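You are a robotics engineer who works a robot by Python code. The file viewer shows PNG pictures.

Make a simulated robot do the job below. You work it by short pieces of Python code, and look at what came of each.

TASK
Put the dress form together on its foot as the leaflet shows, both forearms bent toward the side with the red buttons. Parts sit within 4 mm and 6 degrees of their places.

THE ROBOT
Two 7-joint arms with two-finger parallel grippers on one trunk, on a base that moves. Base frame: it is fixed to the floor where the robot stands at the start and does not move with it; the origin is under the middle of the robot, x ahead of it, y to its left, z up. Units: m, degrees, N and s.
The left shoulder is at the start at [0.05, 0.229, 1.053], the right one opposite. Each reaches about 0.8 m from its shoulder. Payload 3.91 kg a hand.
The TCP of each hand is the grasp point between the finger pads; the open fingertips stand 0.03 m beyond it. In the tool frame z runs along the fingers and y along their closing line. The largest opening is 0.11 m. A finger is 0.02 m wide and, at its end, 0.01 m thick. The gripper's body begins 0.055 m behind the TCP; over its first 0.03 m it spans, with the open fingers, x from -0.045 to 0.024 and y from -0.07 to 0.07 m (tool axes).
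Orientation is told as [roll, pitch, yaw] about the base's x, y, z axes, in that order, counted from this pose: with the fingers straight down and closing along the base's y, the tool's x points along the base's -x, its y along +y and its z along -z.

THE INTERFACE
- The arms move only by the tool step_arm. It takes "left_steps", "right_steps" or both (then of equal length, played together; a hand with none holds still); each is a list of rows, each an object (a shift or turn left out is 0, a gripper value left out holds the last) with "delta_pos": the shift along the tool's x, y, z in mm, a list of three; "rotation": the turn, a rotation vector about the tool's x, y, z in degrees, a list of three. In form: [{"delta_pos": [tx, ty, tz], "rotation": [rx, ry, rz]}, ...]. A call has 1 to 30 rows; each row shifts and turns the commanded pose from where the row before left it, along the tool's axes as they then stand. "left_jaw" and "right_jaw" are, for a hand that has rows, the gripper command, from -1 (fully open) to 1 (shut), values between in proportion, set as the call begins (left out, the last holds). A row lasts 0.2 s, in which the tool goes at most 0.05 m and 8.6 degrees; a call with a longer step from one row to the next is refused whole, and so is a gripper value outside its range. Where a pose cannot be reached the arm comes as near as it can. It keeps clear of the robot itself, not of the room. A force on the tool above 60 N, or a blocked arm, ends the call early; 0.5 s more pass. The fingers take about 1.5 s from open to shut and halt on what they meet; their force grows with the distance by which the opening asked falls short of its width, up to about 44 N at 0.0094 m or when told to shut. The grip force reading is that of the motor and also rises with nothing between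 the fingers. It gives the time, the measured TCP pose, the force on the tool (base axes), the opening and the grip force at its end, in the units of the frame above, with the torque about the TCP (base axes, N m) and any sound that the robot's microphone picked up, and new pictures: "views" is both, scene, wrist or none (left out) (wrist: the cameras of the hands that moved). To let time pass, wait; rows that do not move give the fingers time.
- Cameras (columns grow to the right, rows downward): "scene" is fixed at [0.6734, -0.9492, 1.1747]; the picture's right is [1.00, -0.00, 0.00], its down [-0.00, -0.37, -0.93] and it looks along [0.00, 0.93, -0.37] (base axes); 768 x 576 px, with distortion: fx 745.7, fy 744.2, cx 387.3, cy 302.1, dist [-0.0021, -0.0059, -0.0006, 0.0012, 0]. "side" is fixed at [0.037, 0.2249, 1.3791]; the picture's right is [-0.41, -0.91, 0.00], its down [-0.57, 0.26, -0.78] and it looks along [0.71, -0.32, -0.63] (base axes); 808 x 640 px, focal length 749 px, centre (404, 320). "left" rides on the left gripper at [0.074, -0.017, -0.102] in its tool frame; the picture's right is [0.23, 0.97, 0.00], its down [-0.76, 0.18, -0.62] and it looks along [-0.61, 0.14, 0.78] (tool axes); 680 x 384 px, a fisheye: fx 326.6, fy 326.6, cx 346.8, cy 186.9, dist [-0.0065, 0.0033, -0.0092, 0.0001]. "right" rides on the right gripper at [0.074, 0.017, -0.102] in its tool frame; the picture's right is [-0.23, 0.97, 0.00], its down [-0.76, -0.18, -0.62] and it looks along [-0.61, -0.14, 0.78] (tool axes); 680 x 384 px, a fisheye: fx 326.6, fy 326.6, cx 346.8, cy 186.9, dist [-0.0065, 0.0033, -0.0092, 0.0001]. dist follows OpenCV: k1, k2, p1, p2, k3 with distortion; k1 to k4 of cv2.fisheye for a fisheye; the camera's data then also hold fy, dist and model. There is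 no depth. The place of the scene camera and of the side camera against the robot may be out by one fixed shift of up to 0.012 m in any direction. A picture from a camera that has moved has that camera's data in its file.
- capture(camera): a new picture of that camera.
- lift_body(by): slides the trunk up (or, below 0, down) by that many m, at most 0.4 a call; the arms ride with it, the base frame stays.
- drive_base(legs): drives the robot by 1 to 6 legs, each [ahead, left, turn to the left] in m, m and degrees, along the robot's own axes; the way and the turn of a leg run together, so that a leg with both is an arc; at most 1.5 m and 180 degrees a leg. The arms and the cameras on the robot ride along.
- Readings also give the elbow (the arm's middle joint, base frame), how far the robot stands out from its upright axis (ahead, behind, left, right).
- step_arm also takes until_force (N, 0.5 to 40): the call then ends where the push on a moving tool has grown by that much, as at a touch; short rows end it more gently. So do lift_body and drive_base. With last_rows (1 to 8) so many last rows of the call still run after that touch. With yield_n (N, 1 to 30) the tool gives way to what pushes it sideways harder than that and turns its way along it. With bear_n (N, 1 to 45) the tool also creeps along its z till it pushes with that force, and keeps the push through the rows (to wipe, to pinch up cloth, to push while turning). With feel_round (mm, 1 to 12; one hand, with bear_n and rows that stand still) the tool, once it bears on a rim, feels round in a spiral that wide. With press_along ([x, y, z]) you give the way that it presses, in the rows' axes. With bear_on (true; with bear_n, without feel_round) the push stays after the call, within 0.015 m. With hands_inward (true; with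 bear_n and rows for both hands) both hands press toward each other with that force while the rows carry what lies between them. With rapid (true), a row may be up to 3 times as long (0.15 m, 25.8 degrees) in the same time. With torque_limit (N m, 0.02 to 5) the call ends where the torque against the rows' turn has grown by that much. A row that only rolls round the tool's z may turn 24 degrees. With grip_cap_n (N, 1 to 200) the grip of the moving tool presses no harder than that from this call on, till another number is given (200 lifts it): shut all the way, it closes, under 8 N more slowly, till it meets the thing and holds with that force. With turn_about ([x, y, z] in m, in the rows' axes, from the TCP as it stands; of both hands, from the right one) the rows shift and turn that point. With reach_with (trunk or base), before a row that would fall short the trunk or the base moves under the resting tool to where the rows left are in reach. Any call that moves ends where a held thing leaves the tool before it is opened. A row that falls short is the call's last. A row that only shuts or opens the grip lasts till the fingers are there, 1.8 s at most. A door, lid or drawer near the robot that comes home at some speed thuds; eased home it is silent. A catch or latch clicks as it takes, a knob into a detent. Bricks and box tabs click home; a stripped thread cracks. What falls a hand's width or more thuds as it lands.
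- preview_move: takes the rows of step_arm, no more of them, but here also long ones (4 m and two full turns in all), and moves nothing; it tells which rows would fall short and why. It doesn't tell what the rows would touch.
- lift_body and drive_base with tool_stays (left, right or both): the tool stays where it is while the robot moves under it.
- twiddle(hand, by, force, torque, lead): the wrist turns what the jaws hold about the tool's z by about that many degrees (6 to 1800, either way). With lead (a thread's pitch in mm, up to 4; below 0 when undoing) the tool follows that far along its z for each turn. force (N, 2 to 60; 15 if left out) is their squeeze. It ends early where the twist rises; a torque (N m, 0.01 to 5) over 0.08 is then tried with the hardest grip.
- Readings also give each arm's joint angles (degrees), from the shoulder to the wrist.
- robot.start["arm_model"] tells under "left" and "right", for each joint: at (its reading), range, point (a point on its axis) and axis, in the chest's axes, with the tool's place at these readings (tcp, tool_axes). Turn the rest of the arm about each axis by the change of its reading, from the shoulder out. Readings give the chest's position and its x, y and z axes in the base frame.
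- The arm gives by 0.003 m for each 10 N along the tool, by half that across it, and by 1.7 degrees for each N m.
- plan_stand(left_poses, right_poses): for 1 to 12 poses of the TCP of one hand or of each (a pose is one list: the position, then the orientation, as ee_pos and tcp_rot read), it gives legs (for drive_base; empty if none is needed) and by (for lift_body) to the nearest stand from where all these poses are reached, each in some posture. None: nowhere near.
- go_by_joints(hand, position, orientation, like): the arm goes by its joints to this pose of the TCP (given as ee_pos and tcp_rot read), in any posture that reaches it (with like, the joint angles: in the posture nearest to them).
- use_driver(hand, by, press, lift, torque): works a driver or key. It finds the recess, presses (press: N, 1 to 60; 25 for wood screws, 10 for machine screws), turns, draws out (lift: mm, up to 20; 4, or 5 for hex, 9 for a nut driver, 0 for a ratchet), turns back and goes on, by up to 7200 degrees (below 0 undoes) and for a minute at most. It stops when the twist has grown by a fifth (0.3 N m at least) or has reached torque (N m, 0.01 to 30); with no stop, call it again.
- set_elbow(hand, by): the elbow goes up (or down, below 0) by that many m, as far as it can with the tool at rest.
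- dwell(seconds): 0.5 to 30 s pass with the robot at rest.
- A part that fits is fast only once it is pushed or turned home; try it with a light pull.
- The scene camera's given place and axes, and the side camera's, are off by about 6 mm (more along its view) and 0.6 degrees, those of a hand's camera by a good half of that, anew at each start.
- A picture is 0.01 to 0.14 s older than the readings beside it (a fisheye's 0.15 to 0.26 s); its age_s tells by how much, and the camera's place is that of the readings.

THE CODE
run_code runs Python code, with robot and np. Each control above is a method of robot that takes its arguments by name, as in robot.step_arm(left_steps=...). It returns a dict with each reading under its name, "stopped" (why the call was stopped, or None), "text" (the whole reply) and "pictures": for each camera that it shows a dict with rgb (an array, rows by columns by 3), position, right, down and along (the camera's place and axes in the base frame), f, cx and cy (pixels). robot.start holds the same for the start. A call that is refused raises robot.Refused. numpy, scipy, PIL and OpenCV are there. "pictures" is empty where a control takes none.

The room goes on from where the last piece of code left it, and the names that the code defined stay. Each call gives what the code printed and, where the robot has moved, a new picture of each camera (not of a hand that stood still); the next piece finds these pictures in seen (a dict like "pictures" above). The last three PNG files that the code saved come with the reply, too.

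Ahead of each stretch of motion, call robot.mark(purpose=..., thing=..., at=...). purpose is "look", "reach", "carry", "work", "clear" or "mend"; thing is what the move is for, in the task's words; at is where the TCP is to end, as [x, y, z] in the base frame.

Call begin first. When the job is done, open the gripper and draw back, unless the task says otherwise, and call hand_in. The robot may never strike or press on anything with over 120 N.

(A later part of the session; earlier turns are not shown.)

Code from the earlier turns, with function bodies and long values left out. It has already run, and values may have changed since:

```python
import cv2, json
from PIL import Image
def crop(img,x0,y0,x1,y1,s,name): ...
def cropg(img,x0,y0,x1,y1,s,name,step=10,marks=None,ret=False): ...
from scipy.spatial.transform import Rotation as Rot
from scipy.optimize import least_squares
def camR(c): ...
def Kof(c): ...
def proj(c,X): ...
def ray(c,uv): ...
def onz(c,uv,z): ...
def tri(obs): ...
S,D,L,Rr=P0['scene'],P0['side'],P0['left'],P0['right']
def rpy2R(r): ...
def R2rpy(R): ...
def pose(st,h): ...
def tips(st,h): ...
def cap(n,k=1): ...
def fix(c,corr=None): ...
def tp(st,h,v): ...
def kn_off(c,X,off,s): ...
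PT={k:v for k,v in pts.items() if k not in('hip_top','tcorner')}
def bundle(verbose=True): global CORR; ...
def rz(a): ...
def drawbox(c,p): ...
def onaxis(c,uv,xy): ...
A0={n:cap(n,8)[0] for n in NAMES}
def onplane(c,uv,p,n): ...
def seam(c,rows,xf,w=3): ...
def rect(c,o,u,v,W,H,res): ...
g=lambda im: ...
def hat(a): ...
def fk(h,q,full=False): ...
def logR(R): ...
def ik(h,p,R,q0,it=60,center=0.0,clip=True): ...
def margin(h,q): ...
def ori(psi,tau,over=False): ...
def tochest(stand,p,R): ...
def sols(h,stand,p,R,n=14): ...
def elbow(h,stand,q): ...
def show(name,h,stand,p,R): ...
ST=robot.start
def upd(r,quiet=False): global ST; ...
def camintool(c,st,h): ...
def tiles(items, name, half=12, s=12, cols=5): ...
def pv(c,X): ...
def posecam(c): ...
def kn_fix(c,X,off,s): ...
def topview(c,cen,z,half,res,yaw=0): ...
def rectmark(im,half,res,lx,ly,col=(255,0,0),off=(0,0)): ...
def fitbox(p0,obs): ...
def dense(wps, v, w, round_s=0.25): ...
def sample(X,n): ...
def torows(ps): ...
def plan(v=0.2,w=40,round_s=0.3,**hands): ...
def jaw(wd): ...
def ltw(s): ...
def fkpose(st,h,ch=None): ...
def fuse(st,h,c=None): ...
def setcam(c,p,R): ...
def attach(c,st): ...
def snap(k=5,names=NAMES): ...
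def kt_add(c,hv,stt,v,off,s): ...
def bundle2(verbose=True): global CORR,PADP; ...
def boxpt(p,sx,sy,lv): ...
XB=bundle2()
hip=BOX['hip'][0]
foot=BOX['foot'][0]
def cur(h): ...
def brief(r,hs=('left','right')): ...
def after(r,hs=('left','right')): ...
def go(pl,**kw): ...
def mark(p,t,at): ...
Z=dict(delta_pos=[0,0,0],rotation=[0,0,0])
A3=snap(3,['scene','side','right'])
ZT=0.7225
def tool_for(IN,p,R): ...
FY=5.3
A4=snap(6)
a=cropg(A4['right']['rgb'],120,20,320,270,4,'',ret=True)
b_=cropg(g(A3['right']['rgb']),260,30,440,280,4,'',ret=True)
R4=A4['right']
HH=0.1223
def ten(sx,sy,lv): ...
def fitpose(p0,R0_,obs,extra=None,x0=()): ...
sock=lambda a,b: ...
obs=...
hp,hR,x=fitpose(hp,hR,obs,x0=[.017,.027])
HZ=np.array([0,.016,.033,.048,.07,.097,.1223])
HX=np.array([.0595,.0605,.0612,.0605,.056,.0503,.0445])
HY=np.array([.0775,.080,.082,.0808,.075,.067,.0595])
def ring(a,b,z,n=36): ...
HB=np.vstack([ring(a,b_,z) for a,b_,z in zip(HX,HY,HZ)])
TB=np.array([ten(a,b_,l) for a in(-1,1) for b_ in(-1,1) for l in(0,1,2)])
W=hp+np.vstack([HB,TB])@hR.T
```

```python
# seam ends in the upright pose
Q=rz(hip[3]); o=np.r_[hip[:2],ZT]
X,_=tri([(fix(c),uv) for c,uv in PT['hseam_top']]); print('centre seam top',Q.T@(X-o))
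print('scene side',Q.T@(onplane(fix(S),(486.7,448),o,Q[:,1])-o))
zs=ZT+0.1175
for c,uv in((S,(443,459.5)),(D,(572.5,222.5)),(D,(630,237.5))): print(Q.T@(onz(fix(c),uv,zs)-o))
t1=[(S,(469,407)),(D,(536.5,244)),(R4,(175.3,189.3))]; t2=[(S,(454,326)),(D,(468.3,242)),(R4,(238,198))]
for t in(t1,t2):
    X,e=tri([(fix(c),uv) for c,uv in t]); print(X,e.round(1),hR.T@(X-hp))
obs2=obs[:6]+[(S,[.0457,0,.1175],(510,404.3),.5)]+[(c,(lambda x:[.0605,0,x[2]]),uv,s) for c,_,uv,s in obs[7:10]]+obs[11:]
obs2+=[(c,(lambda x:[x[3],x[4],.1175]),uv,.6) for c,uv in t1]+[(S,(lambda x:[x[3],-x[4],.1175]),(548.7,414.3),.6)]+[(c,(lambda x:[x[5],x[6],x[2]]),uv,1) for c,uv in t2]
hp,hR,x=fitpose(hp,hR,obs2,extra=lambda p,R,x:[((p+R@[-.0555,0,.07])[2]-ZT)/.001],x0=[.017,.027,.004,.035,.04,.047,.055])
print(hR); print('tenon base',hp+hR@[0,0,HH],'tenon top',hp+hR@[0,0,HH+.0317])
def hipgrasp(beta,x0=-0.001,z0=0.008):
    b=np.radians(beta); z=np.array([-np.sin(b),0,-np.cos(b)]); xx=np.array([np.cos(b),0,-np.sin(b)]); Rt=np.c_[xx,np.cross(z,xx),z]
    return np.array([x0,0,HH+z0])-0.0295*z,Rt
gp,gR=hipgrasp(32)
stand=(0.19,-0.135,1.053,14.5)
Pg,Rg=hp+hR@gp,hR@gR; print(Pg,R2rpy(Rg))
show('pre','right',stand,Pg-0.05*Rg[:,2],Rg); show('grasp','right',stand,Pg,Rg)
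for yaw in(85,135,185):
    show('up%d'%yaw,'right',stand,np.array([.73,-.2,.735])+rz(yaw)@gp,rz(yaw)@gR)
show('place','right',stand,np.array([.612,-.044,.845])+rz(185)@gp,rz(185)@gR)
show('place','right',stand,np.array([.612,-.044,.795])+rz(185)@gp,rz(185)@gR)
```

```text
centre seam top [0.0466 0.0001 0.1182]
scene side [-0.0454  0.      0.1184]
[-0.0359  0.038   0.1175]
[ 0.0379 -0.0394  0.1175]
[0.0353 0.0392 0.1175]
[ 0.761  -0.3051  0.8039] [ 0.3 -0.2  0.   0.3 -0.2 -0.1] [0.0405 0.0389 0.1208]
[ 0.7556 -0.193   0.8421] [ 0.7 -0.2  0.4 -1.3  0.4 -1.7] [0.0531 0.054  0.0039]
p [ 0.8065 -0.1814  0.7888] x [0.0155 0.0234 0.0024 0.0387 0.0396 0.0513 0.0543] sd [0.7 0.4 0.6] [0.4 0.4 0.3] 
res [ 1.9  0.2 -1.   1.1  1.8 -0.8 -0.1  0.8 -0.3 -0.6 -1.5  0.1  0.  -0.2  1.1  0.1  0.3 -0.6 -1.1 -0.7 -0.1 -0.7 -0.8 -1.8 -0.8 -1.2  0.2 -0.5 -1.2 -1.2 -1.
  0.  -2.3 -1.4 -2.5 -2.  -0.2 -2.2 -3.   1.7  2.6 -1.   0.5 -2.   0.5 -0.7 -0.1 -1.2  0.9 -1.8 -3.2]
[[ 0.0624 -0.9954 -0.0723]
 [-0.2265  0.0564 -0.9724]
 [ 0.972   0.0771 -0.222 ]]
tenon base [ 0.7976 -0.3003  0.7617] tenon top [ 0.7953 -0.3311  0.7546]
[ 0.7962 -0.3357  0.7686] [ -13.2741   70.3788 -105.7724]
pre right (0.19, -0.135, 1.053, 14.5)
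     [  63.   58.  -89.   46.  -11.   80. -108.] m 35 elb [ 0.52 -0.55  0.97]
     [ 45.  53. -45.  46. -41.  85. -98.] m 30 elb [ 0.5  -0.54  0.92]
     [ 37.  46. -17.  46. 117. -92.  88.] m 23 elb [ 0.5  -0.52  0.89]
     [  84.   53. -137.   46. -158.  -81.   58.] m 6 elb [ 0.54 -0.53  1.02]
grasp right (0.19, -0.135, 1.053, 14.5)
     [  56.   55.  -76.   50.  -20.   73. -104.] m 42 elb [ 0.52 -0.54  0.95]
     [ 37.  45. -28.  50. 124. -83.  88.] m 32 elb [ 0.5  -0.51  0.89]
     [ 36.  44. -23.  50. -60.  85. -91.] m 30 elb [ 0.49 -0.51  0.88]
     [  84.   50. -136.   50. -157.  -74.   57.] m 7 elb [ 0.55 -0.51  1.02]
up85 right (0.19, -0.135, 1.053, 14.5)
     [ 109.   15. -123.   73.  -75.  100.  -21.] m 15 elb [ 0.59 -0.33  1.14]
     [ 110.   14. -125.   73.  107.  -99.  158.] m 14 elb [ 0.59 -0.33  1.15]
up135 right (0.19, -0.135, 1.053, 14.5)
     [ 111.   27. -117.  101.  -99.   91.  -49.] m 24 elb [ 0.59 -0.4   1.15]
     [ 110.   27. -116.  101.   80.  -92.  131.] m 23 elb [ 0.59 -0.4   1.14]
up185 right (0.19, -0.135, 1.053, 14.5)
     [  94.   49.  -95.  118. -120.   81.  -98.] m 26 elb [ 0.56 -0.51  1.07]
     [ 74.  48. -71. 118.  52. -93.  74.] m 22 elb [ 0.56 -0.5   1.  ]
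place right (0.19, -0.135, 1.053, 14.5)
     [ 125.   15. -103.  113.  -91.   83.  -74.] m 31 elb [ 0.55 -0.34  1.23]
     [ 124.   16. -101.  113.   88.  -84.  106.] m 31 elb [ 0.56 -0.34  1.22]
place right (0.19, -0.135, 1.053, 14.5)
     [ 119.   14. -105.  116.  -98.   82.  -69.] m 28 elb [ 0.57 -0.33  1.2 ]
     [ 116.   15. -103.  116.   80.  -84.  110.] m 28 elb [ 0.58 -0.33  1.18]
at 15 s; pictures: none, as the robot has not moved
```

```python
mark('mend','fallen hips of the dress form',Pg)
r=after(robot.drive_base(legs=[[0.0594,-0.0247,14.5]],tool_stays='both'))
print(r['robot x, y, heading'],r['chest axes'],r['stands out'])
```

```text
t 18.1 stopped None chest [0.1901, -0.1338, 1.0525]
  left [0.7821 0.2351 1.0236] [  -0.2   37.  -151.2] F [0.9, -0.1, -0.4] T [0.0, 0.03, -0.03] w 0.0851 0.2 q [102.2, 28.9, -87.5, 70.2, -113.3, 80.5, 55.8]
  right [ 0.6156 -0.0446  1.0166] [ 0.  -0.6  4.9] F [0.0, -0.4, -0.7] T [-0.01, -0.01, -0.01] w 0.0002 33.8 q [107.6, 17.0, -84.4, 89.7, -73.6, 100.4, -95.1]
[0.1916, -0.1329, 14.8] [[0.9672, 0.2541, 0.0001], [-0.2541, 0.9672, 0.0001], [0.0, -0.0002, 1.0]] [0.703, 0.295, 0.425, 0.36]
at 18 s; pictures: scene, side
```

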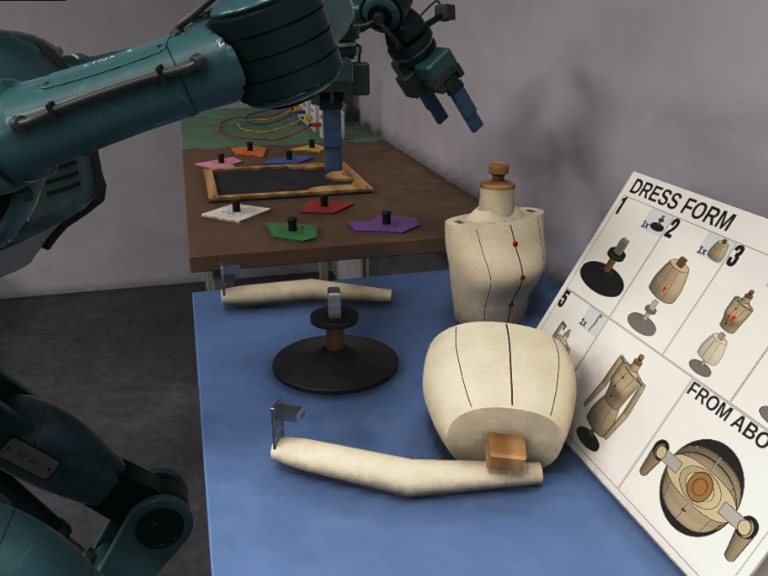

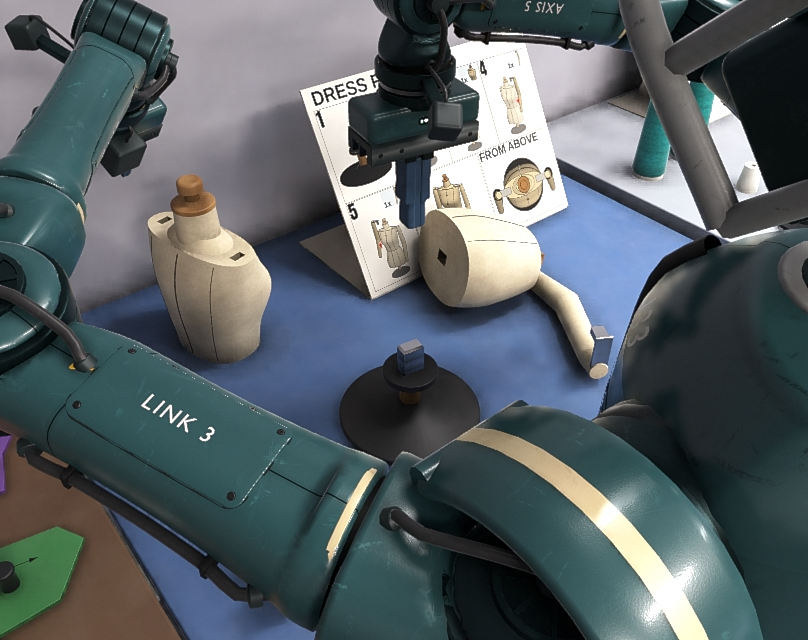

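```python
A5=snap(4); st5=ST
def slerp(Ra,Rb,s): return Ra@Rot.from_rotvec(s*logR(Ra.T@Rb)).as_matrix()
Pg=Pg+[0.002,0,0.001]
p0,Rc0=cur('right'); pre=Pg-0.042*Rg[:,2]
pl=plan(v=0.2,w=38,right=[(np.array([0.75,-0.38,0.93]),slerp(Rc0,Rg,0.7)),(pre+[0,-0.01,0.03],Rg),(pre,Rg,0.4)])
pr=robot.preview_move(**pl)['text']; print(pr,pre)
if 'every row' in pr:
    mark('mend','fallen hips of the dress form',Pg)
    r=go(pl,right_jaw=jaw(0.06))
```

```text
right 21 rows, max 33.4 7.4
every row is in reach [ 0.797  -0.3754  0.7833]
t 22.6 stopped None chest [0.1902, -0.1337, 1.0526]
  right [ 0.7962 -0.3761  0.7827] [ -12.8   70.4 -105.3] F [-0.2, 0.1, 0.6] T [0.0, 0.0, 0.04] w 0.0596 0.1 q [57.8, 57.9, -77.6, 47.2, -18.2, 79.0, -105.6]
at 23 s; pictures: scene, right, side
```

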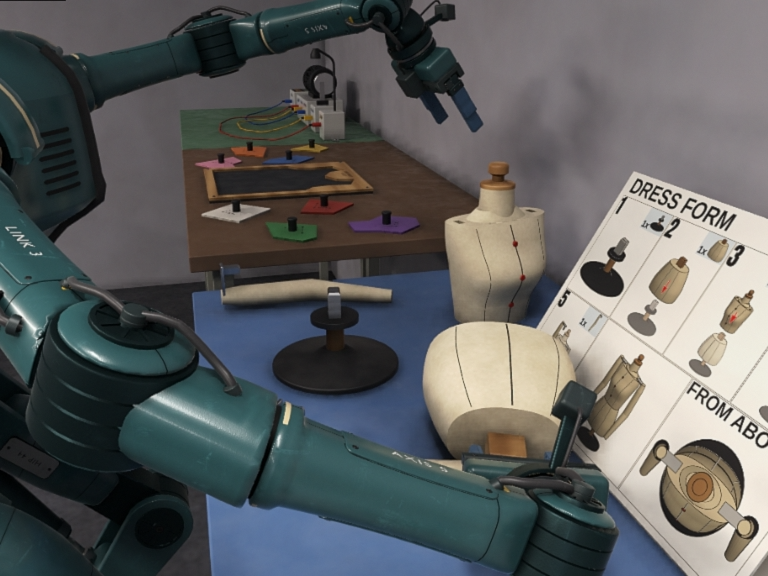

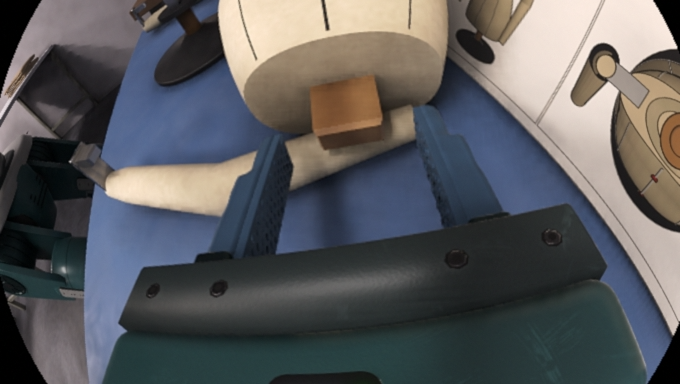

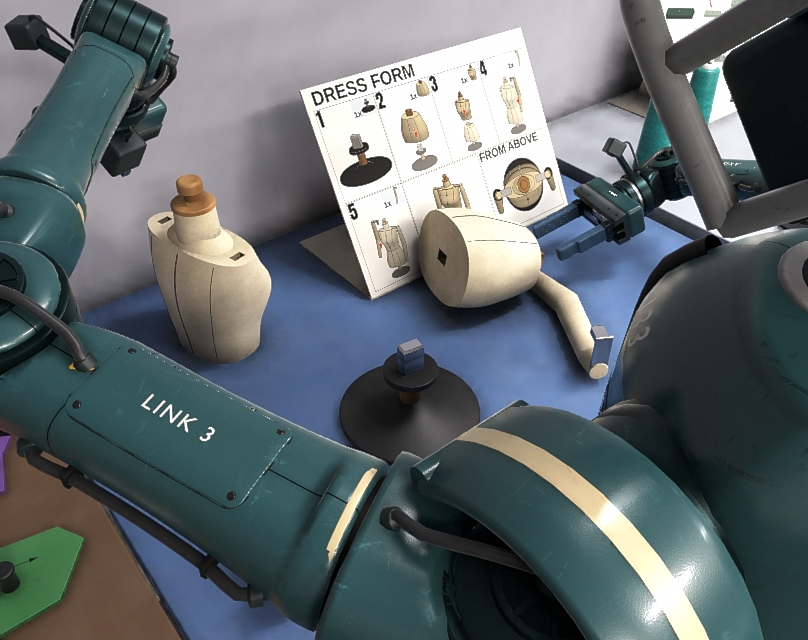

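```python
A6=snap(5); st6=ST; R6=A6['right']
cropg(g(R6['rgb']),230,10,450,190,6,'a.png',marks=proj(fix(R6),hp+TB@hR.T))
cropg(A5['scene']['rgb'],420,310,590,490,6,'b.png')
a=cropg(A5['right']['rgb'],160,170,300,250,8,'',ret=True); b_=cropg(A6['side']['rgb'],420,200,560,280,8,'',ret=True)
Image.fromarray(np.vstack([a,b_])).save('c.png')
print(np.abs(A5['scene']['rgb'][320:425,420:545].astype(float)-A6['scene']['rgb'][320:425,420:545]).max())
```

```text
61.0
at 23 s; pictures: a.png, b.png, c.png
```

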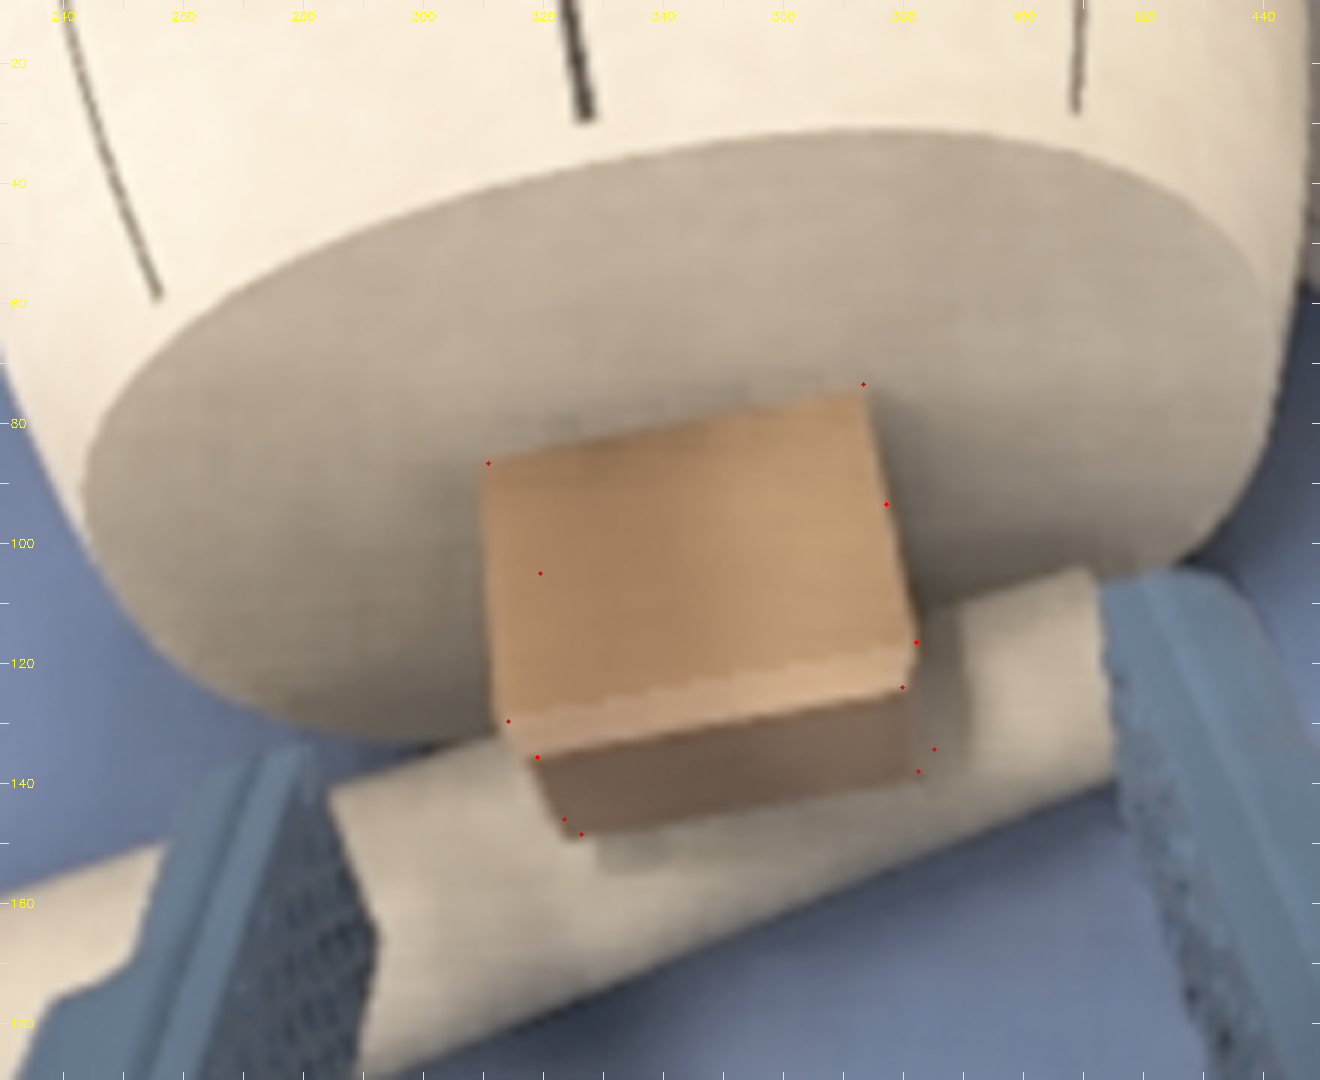

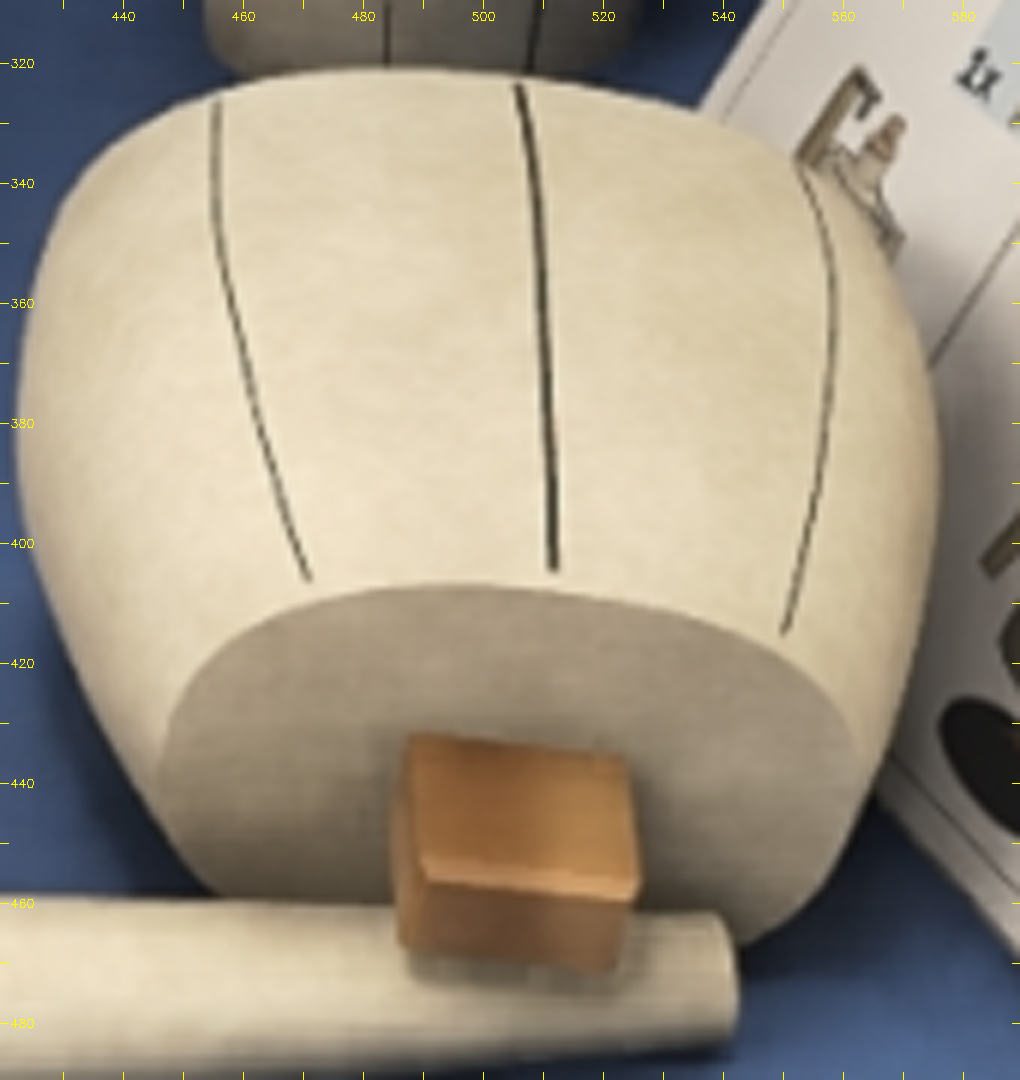

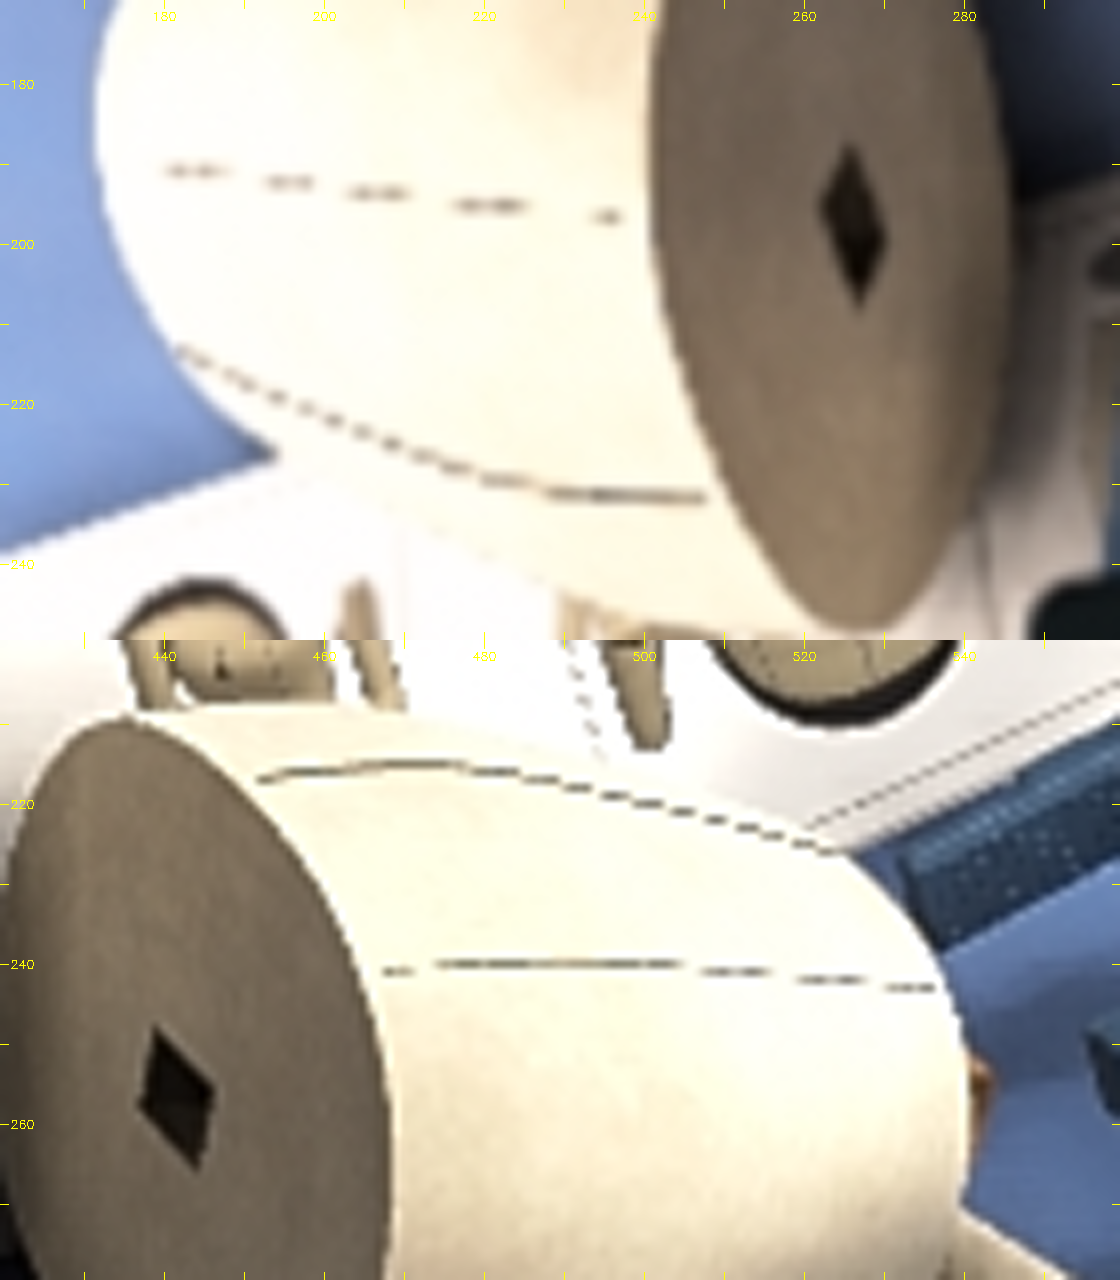

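```python
R5=A5['right']
obs=[(R6,ten(1,1,0),(309.5,86.5),.7),(R6,ten(1,-1,0),(374,74.3),.7),(R6,ten(1,1,1),(312,130.3),.7),(R6,ten(1,-1,1),(382.3,116.5),.7),(R6,ten(1,1,2),(318,136.3),.7),(R6,ten(1,-1,2),(380.3,124.3),.7),(R6,ten(-1,1,2),(324,149.5),1),(R6,ten(-1,-1,2),(382,139.5),1),
(R6,lambda x:[x[7],0,x[8]],(327.2,29.8),.7),(R6,lambda x:[x[3],x[4],x[8]],(256,59.5),.7),(R6,lambda x:[x[3],-x[4],x[8]],(408.6,28.5),.7),
(S,ten(1,1,0),(487.3,431.7),.5),(S,ten(1,-1,0),(524,435.7),.5),(S,ten(1,-1,1),(526,456),.5),(S,ten(1,1,2),(490.5,456),.7),
(S,lambda x:[x[7],0,x[8]],(511.6,404.6),.5),(S,lambda x:[x[3],x[4],x[8]],(471,406.5),.5),(S,lambda x:[x[3],-x[4],x[8]],(550,415),.5),(D,lambda x:[x[3],x[4],x[8]],(536.3,243),.7),
(S,lambda x:[x[9],0,x[2]],(505.8,323.2),.6),(D,lambda x:[x[9],0,x[2]],(451.5,217),.6),(R5,lambda x:[x[9],0,x[2]],(247.7,231.7),1),
(S,lambda x:[x[5],x[6],x[2]],(455.6,326),.7),(D,lambda x:[x[5],x[6],x[2]],(467.3,241),.7),(R5,lambda x:[x[5],x[6],x[2]],(237,196.6),1),
(D,[0,0,0],(441.6,256.6),.3),(R5,[0,0,0],(266.2,197.3),.6)]
hp,hR,HX_=fitpose(hp,hR,obs,extra=lambda p,R,x:x[:2],x0=[0,0,.004,.037,.039,.05,.055,.046,.118,.0605])
print(hR); print('tenon base',hp+hR@[0,0,HH],'tenon top',hp+hR@[0,0,HH+.0317])
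gp,gR=hipgrasp(30,x0=-0.002,z0=0.0075)
Pg,Rg=hp+hR@gp,hR@gR; print(Pg,R2rpy(Rg),'from',cur('right')[0])
for w in(.025,.018): print(np.array([Pg+Rg@[a*.01,s*(w+t),.029] for s in(-1,1) for t in(0,.01) for a in(-1,)]))
print('body low',np.array([Pg+Rg@v for v in([-.045,.02,-.055],[-.026,.07,-.055],[-.026,-.07,-.055])]))
# forearm
print('tip',tri([(fix(S),(542,473)),(fix(R6),(416.5,121))]))
o,d=ray(fix(S),(480,475.5)); 
for z in(.733,.735,.737): 
    X=o+d*(z-o[2])/d[2]; print(z,X,pv(R6,X))
```

```text
p [ 0.8077 -0.1827  0.7873] x [-0.     -0.      0.0017  0.039   0.0386  0.051   0.0549  0.047   0.1207  0.0607] sd [0.6 0.3 0.6] [0.4 0.3 0.3] 
res [ 1.5 -0.3  0.1 -0.3  1.5 -1.2  0.   0.7 -0.2 -1.  -0.7  0.4  1.1 -0.2  0.3 -0.1 -0.6 -0.1  0.2  0.1  0.9 -0.8  0.4 -0.1 -1.8 -0.4 -1.2  0.2 -0.2 -0.2 -0.3
  0.2 -0.1  0.3 -1.5  0.2  0.5  0.1  1.3  0.9  0.4 -0.6  0.3  0.   0.2 -0.6 -0.3 -0.2  0.7 -0.9  1.9  0.4 -0.8 -0.1 -0.  -0. ]
[[ 0.0754 -0.9938 -0.0814]
 [-0.206   0.0643 -0.9764]
 [ 0.9756  0.0904 -0.1998]]
tenon base [ 0.7978 -0.3021  0.7628] tenon top [ 0.7952 -0.3331  0.7565]
[ 0.796  -0.337   0.7687] [ -16.0265   70.8837 -108.8887] from [ 0.7962 -0.3761  0.7827]
[[ 0.7711 -0.311   0.7523]
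 [ 0.7611 -0.3104  0.7533]
 [ 0.8208 -0.3142  0.7478]
 [ 0.8307 -0.3149  0.7469]]
[[ 0.778  -0.3114  0.7517]
 [ 0.7681 -0.3108  0.7526]
 [ 0.8138 -0.3138  0.7485]
 [ 0.8238 -0.3144  0.7476]]
body low [[ 0.8093 -0.4044  0.7417]
 [ 0.861  -0.4017  0.7551]
 [ 0.7219 -0.3927  0.7677]]
tip (array([ 0.8343, -0.3135,  0.7327]), array([-2.2344, -0.8563,  1.4912,  0.2548]))
0.733 [ 0.7731 -0.3193  0.733 ] [324.2444 154.6132]
0.735 [ 0.7727 -0.3221  0.735 ] [322.8655 156.5045]
0.737 [ 0.7722 -0.325   0.737 ] [321.4426 158.4584]
at 23 s; pictures: none, as the robot has not moved
```

```python
gp,gR=hipgrasp(30,x0=-0.0035,z0=0.0072)
Pg,Rg=hp+hR@gp,hR@gR
mark('mend','fallen hips of the dress form',Pg)
r=go(plan(v=0.06,right=[(Pg,Rg)]),right_jaw=jaw(0.05))
if r['stopped'] is None and np.linalg.norm(r['right_contact_force'])<5:
    r=go(dict(right_steps=[Z]),right_jaw=1)
A7=snap(3); st7=ST
cropg(g(A7['right']['rgb']),230,10,470,240,5,'a.png',marks=proj(fix(A7['right']),hp+TB@hR.T))
```

```text
right 7 rows, max 11.2 0.3
t 24.6 stopped None chest [0.1902, -0.1337, 1.0526]
  right [ 0.7969 -0.3371  0.7675] [ -16.5   70.9 -109.1] F [0.3, -0.1, -0.1] T [0.0, -0.02, -0.01] w 0.0494 0.1 q [56.3, 55.0, -77.1, 49.6, -18.0, 74.1, -104.7]
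t 25.4 stopped None chest [0.1902, -0.1337, 1.0526]
  right [ 0.7967 -0.3375  0.7675] [ -16.6   70.9 -109.2] F [0.0, 0.7, -0.8] T [-0.04, -0.04, 0.02] w 0.0361 44.1 q [56.3, 55.1, -77.1, 49.6, -18.1, 74.1, -104.6]
  > left_mean force: [0.01, 0.04, 0.0]
  > right_mean force: [-0.3, -0.21, 0.0]
at 25 s; pictures: scene, right, side, a.png
```

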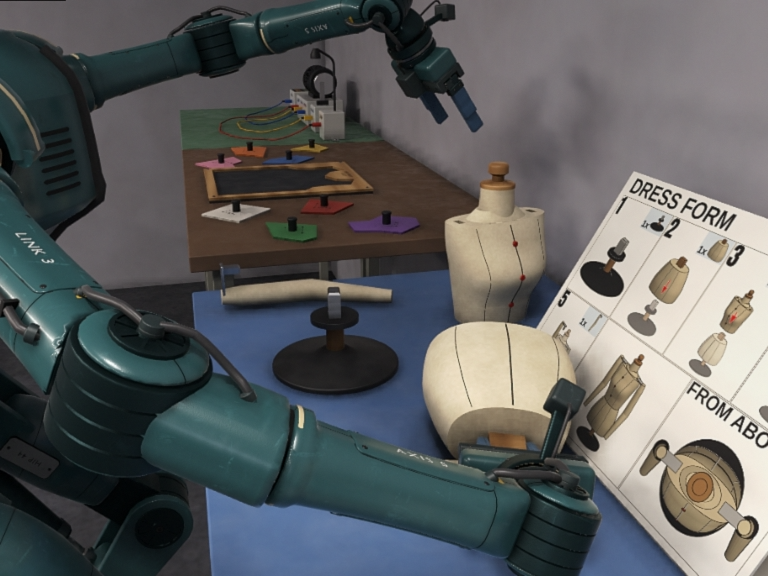

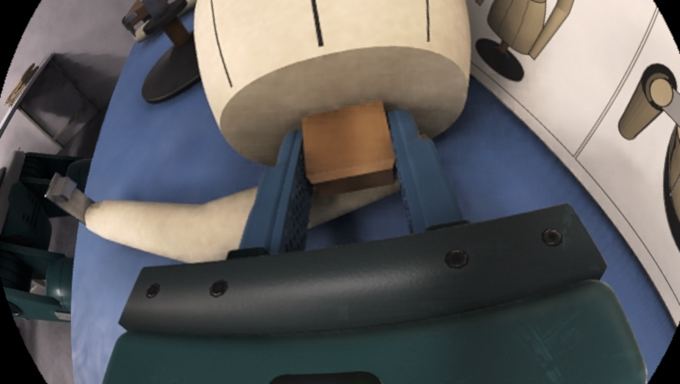

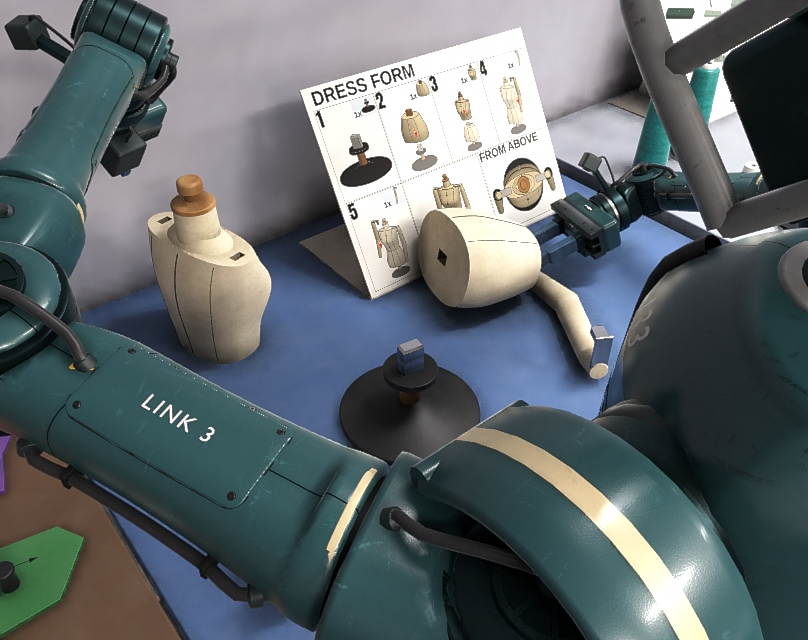

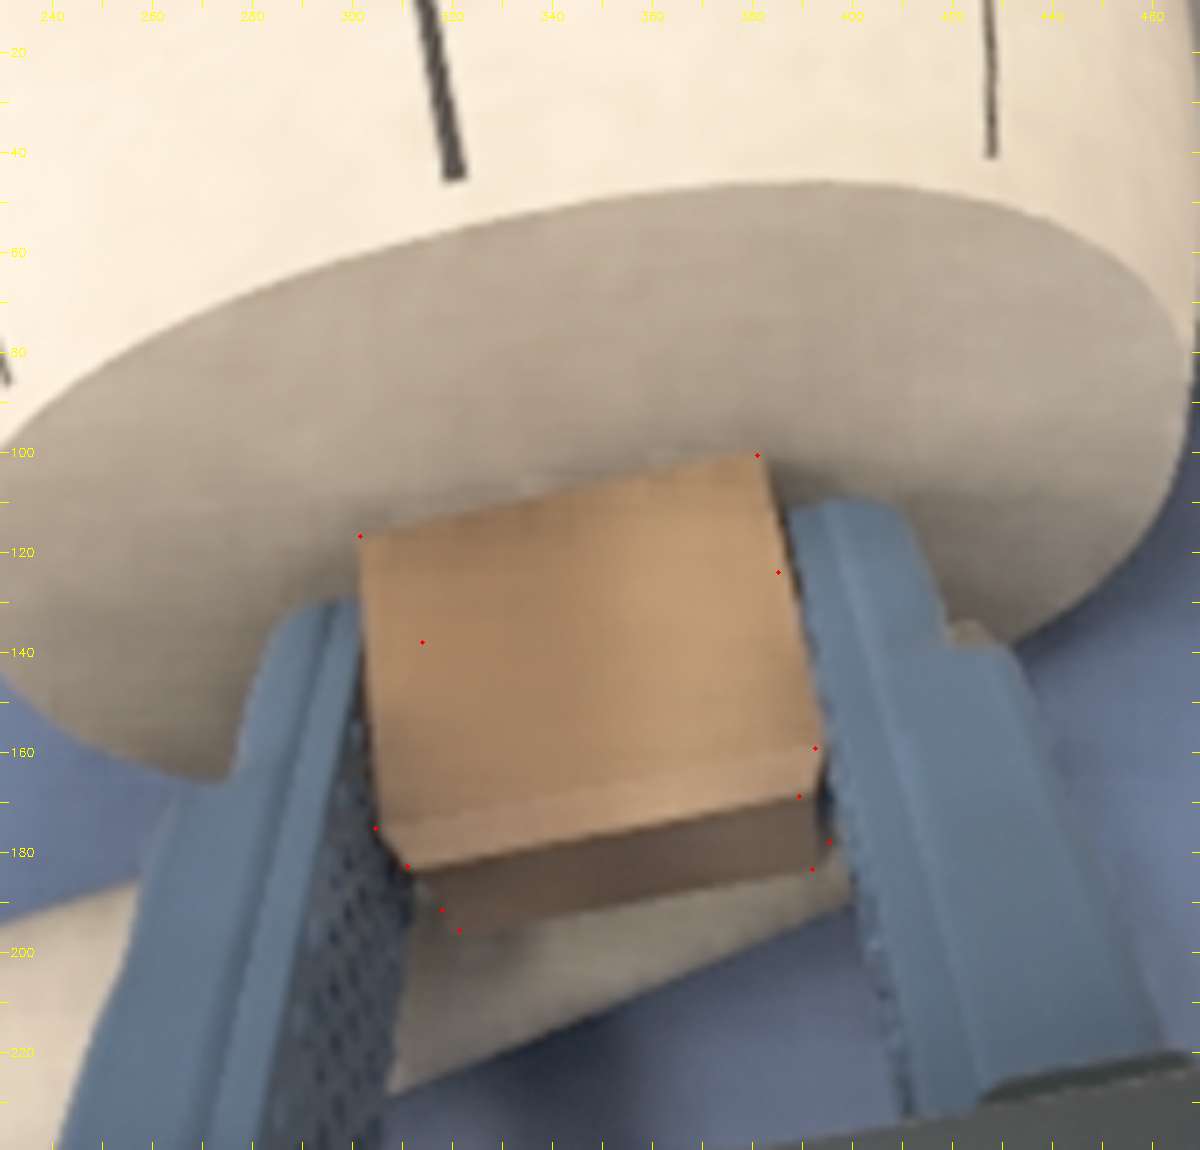

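```python
pt,Rt=cur('right'); HIN=(Rt.T@(hp-pt),Rt.T@hR); print(HIN)
def sring(a,b,z,n=48,e=2.3):
    t=np.linspace(0,2*np.pi,n,endpoint=False); c,s=np.cos(t),np.sin(t); return np.c_[a*np.sign(c)*np.abs(c)**(2/e),b*np.sign(s)*np.abs(s)**(2/e),np.full(n,z)]
HB=np.vstack([sring(a,b_,z) for a,b_,z in zip(HX,HY,HZ)])
com=np.array([0,0,.055]); c0=hp+hR@com; c1=np.array([0.742,-0.2,0]); Rend=rz(95)
low0=(hp+HB@hR.T)[:,2].min(); print(low0)
wps=[]
for s in np.linspace(0,1,11)[1:]:
    R=slerp(hR,Rend,s); c=c0+(c1-c0)*s**0.8; p=c-R@com
    p[2]=ZT+0.005*min(1,s/0.2)-(HB@R.T)[:,2].min()
    wps.append(tool_for(HIN,p,R)); print(p,wps[-1][0])
pl=plan(v=0.1,w=28,round_s=0.25,right=wps)
pl['right_steps']+= [Z,Z,Z]
pr=robot.preview_move(**pl)['text']; print(pr)
if 'every row' in pr:
    mark('mend','fallen hips of the dress form',wps[-1][0])
    r=go(pl)
```

```text
(array([ 0.0678, -0.0002,  0.141 ]), array([[ 0.8662, -0.0018, -0.4996],
       [-0.0041, -1.    , -0.0035],
       [-0.4996,  0.005 , -0.8662]]))
0.717847643468433
[ 0.7969 -0.1758  0.7874] [ 0.7889 -0.3318  0.7951]
[ 0.7887 -0.172   0.7865] [ 0.7834 -0.3244  0.8216]
[ 0.7813 -0.1705  0.7838] [ 0.7785 -0.3143  0.8453]
[ 0.7745 -0.1708  0.7795] [ 0.7736 -0.3016  0.8654]
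[ 0.7682 -0.1728  0.7736] [ 0.7688 -0.2864  0.8812]
[ 0.7622 -0.1764  0.7663] [ 0.7638 -0.2692  0.8922]
[ 0.7567 -0.1811  0.7577] [ 0.7586 -0.2502  0.8981]
[ 0.7515 -0.1868  0.7482] [ 0.7532 -0.23    0.8985]
[ 0.7466 -0.1932  0.738 ] [ 0.7476 -0.2092  0.8936]
[ 0.742  -0.2     0.7275] [ 0.7417 -0.1882  0.8835]
right 22 rows, max 14.8 5.3
every row is in reach
t 30.5 stopped None chest [0.1905, -0.1337, 1.053]
  right [ 0.744  -0.1863  0.8837] [ -0.4 -30.1 -85.3] F [0.0, 0.9, -3.3] T [0.06, -0.01, 0.03] w 0.0358 44.6 q [102.4, 19.7, -111.2, 75.5, -87.8, 103.8, -28.1]
  > left_mean force: [0.23, 0.11, -0.3]
  > right_mean force: [0.11, -0.25, -3.11]
at 31 s; pictures: scene, right, side
```

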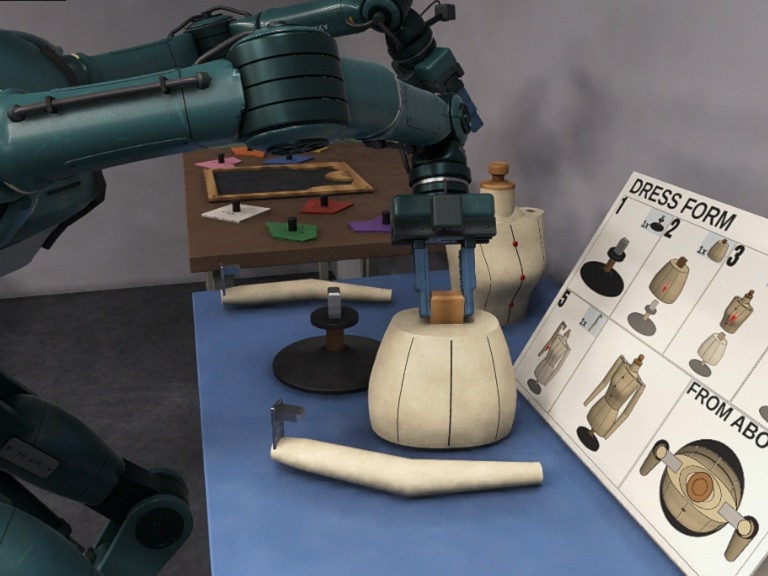

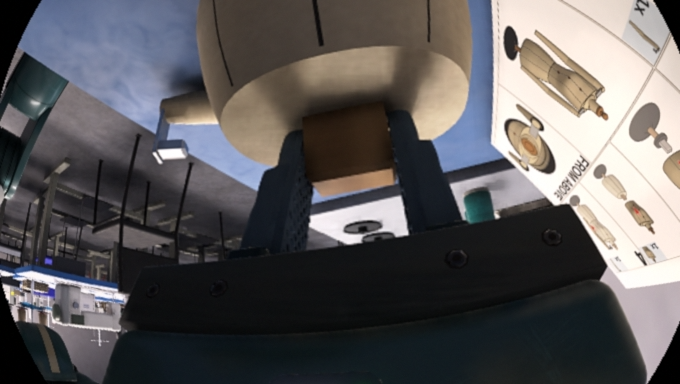

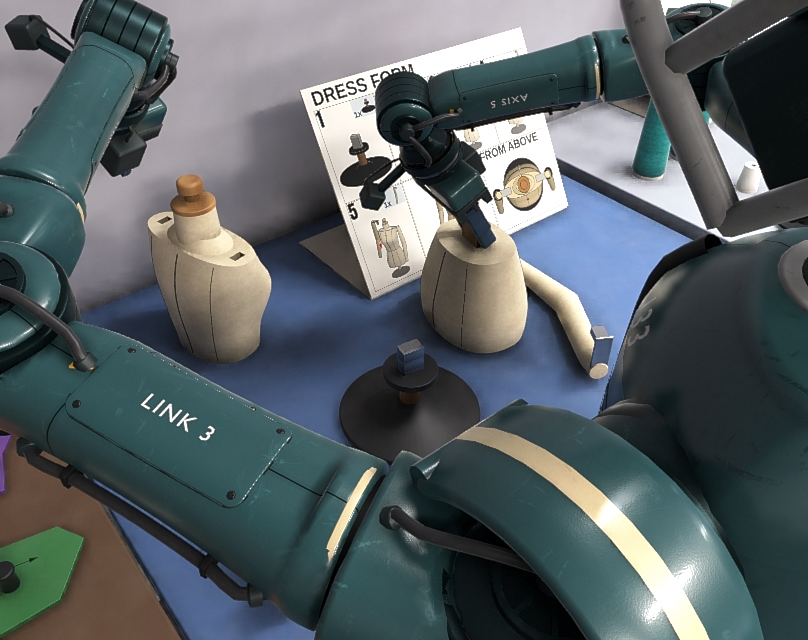

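```python
A8=snap(3); st8=ST
def part_of(IN,h):
    p,R=cur(h); return p+R@IN[0],R@IN[1]
p,R=part_of(HIN,'right'); print(p,Rot.from_matrix(R).as_euler('xyz',degrees=True))
w1=tool_for(HIN,[0.735,-0.19,0.80],rz(120))
w2=tool_for(HIN,[0.69,-0.135,0.852],rz(155))
w3=tool_for(HIN,np.r_[foot[:2],0.852],rz(180+FY))
w4=tool_for(HIN,np.r_[foot[:2],0.845],rz(180+FY))
pl=plan(v=0.1,w=32,right=[w1,w2,w3,w4+(0.25,)])
pl['right_steps']+=[Z]
pr=robot.preview_move(**pl)['text']; print(pr,w4[0])
if 'every row' in pr:
    mark('carry','hips of the dress form',tool_for(HIN,foot[:3],rz(180+FY))[0])
    r=go(pl)
```

```text
[ 0.7439 -0.1984  0.7277] [ 0.1344  0.1185 94.7172]
right 20 rows, max 19.6 6.3
every row is in reach [ 0.6007 -0.0442  1.001 ]
t 34.9 stopped None chest [0.1904, -0.1337, 1.0529]
  right [ 0.598  -0.0429  1.0013] [ -0.2 -29.9   4.9] F [-0.5, -0.1, -3.8] T [-0.03, 0.01, 0.01] w 0.0358 43.6 q [120.5, 16.3, -97.8, 111.8, -91.4, 87.7, -75.9]
at 35 s; pictures: scene, right, side
```

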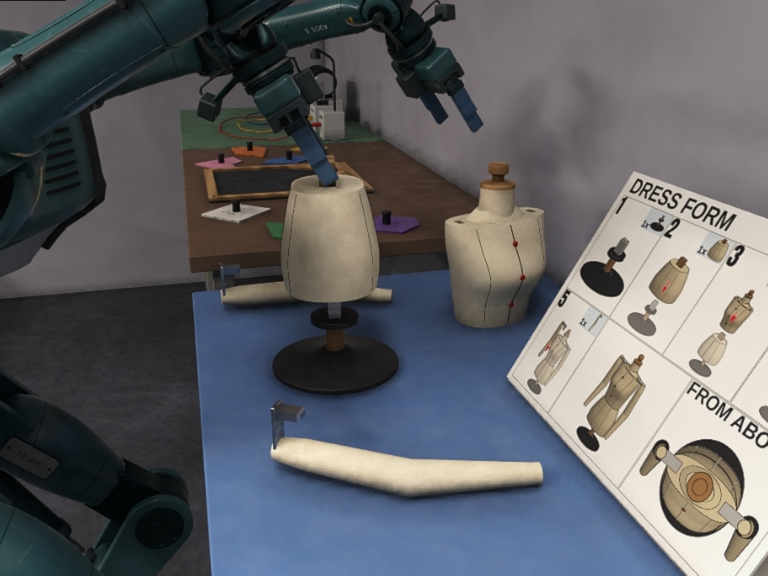

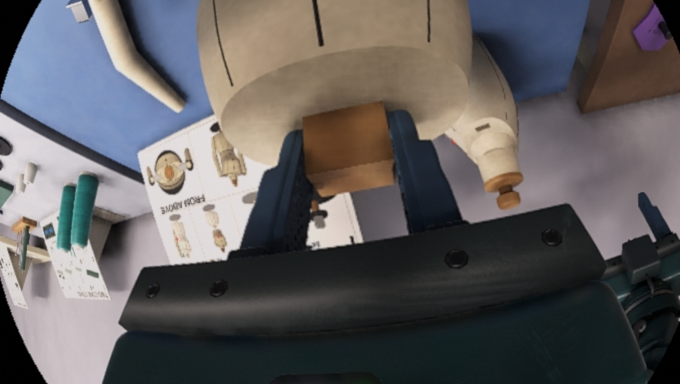

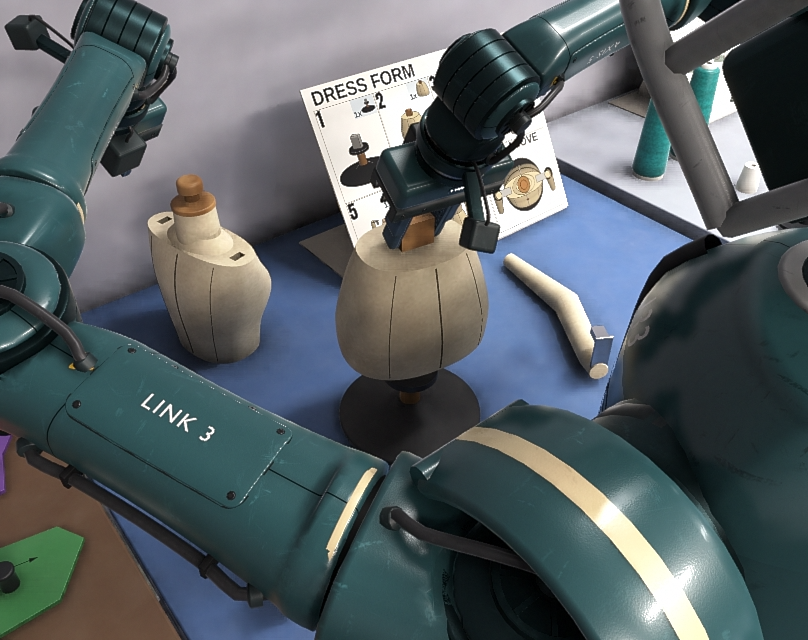

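```python
A9=snap(5); st9=ST
p,R=part_of(HIN,'right'); print(p,Rot.from_matrix(R).as_euler('xyz',degrees=True))
def lin(c): return (c['rgb'].astype(float)/255)
def edge_x(c,y,x,w=5):
    im=lin(c); x=int(round(x)); s=im[int(y),x-w:x+w+1]; d=np.linalg.norm(np.diff(s,axis=0),axis=1); i=d.argmax()
    lo,hi=max(0,i-1),min(len(d),i+2); return x-w+0.5+(d[lo:hi]*np.arange(lo,hi)).sum()/d[lo:hi].sum()
def sil_res(c,W,rows,w=6):
    uv=proj(fix(c),W).astype(np.float32); hull=cv2.convexHull(uv).reshape(-1,2); out=[]
    for y in rows:
        xs=[]
        for a,b_ in zip(hull,np.roll(hull,-1,0)):
            if (a[1]-y)*(b_[1]-y)<0: xs.append(a[0]+(b_[0]-a[0])*(y-a[1])/(b_[1]-a[1]))
        out.append((y,edge_x(c,y,min(xs),w)-min(xs),edge_x(c,y,max(xs),w)-max(xs)))
    return np.array(out)
W=np.r_[foot[:2],p[2]]+HB@rz(FY).T
for n,rows in(('scene',range(200,284,8)),('side',range(266,345,8))):
    e=sil_res(A9[n],W,rows); print(n,np.c_[e,e[:,1:].mean(1)].round(1).T)
# foot disc and collar as a check of the tenon's centre
for n,c,r1,r2 in(('scene',A0['scene'],range(358,370,2),range(315,321)),('side',A0['side'],range(402,422,3),range(368,376,2))):
    for rad,zs,rows in((.0825,(.7225,.728),r1),(.030,(.787,.7945),r2)):
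        e=sil_res(c,np.vstack([ring(rad,rad,z,90) for z in zs])+np.r_[foot[:2],0],rows,3); print(n,rad,e[:,1:].mean(0))
a=cropg(A9['scene']['rgb'],260,160,410,340,5,'',ret=True,marks=proj(fix(S),W)); b_=cropg(A9['side']['rgb'],330,210,500,390,5,'',ret=True,marks=proj(fix(D),np.vstack([W,np.r_[foot[:2],p[2]]+TB@rz(FY).T])))
Image.fromarray(np.hstack([a,b_])).save('a.png')
```

```text
[ 0.6095 -0.0426  0.8452] [  -0.016    -0.106  -174.9483]
scene [[200.  208.  216.  224.  232.  240.  248.  256.  264.  272.  280. ]
 [ -3.8  -3.7   3.6  -3.6  -3.5  -3.2  -3.3  -3.9  -3.9   2.6  -3.3]
 [ -2.9  -2.7  -2.8  -2.7  -2.5  -2.9  -2.1  -2.1  -1.9  -1.7  -2.4]
 [ -3.4  -3.2   0.4  -3.1  -3.   -3.   -2.7  -3.   -2.9   0.4  -2.8]]
side [[266.  274.  282.  290.  298.  306.  314.  322.  330.  338. ]
 [ -0.2  -0.6  -0.4  -0.2  -0.3  -0.3  -1.   -0.8  -2.   -2.7]
 [  3.7   3.6   3.7   3.1  -5.   -4.3  -1.8   5.    1.9   2.6]
 [  1.7   1.5   1.6   1.5  -2.6  -2.3  -1.4   2.1  -0.   -0. ]]
scene 0.0825 [-1.7514  1.3414]
scene 0.03 [-1.6347  1.1454]
side 0.0825 [-1.6432  1.6115]
side 0.03 [-1.1696  1.1351]
at 35 s; pictures: a.png
```

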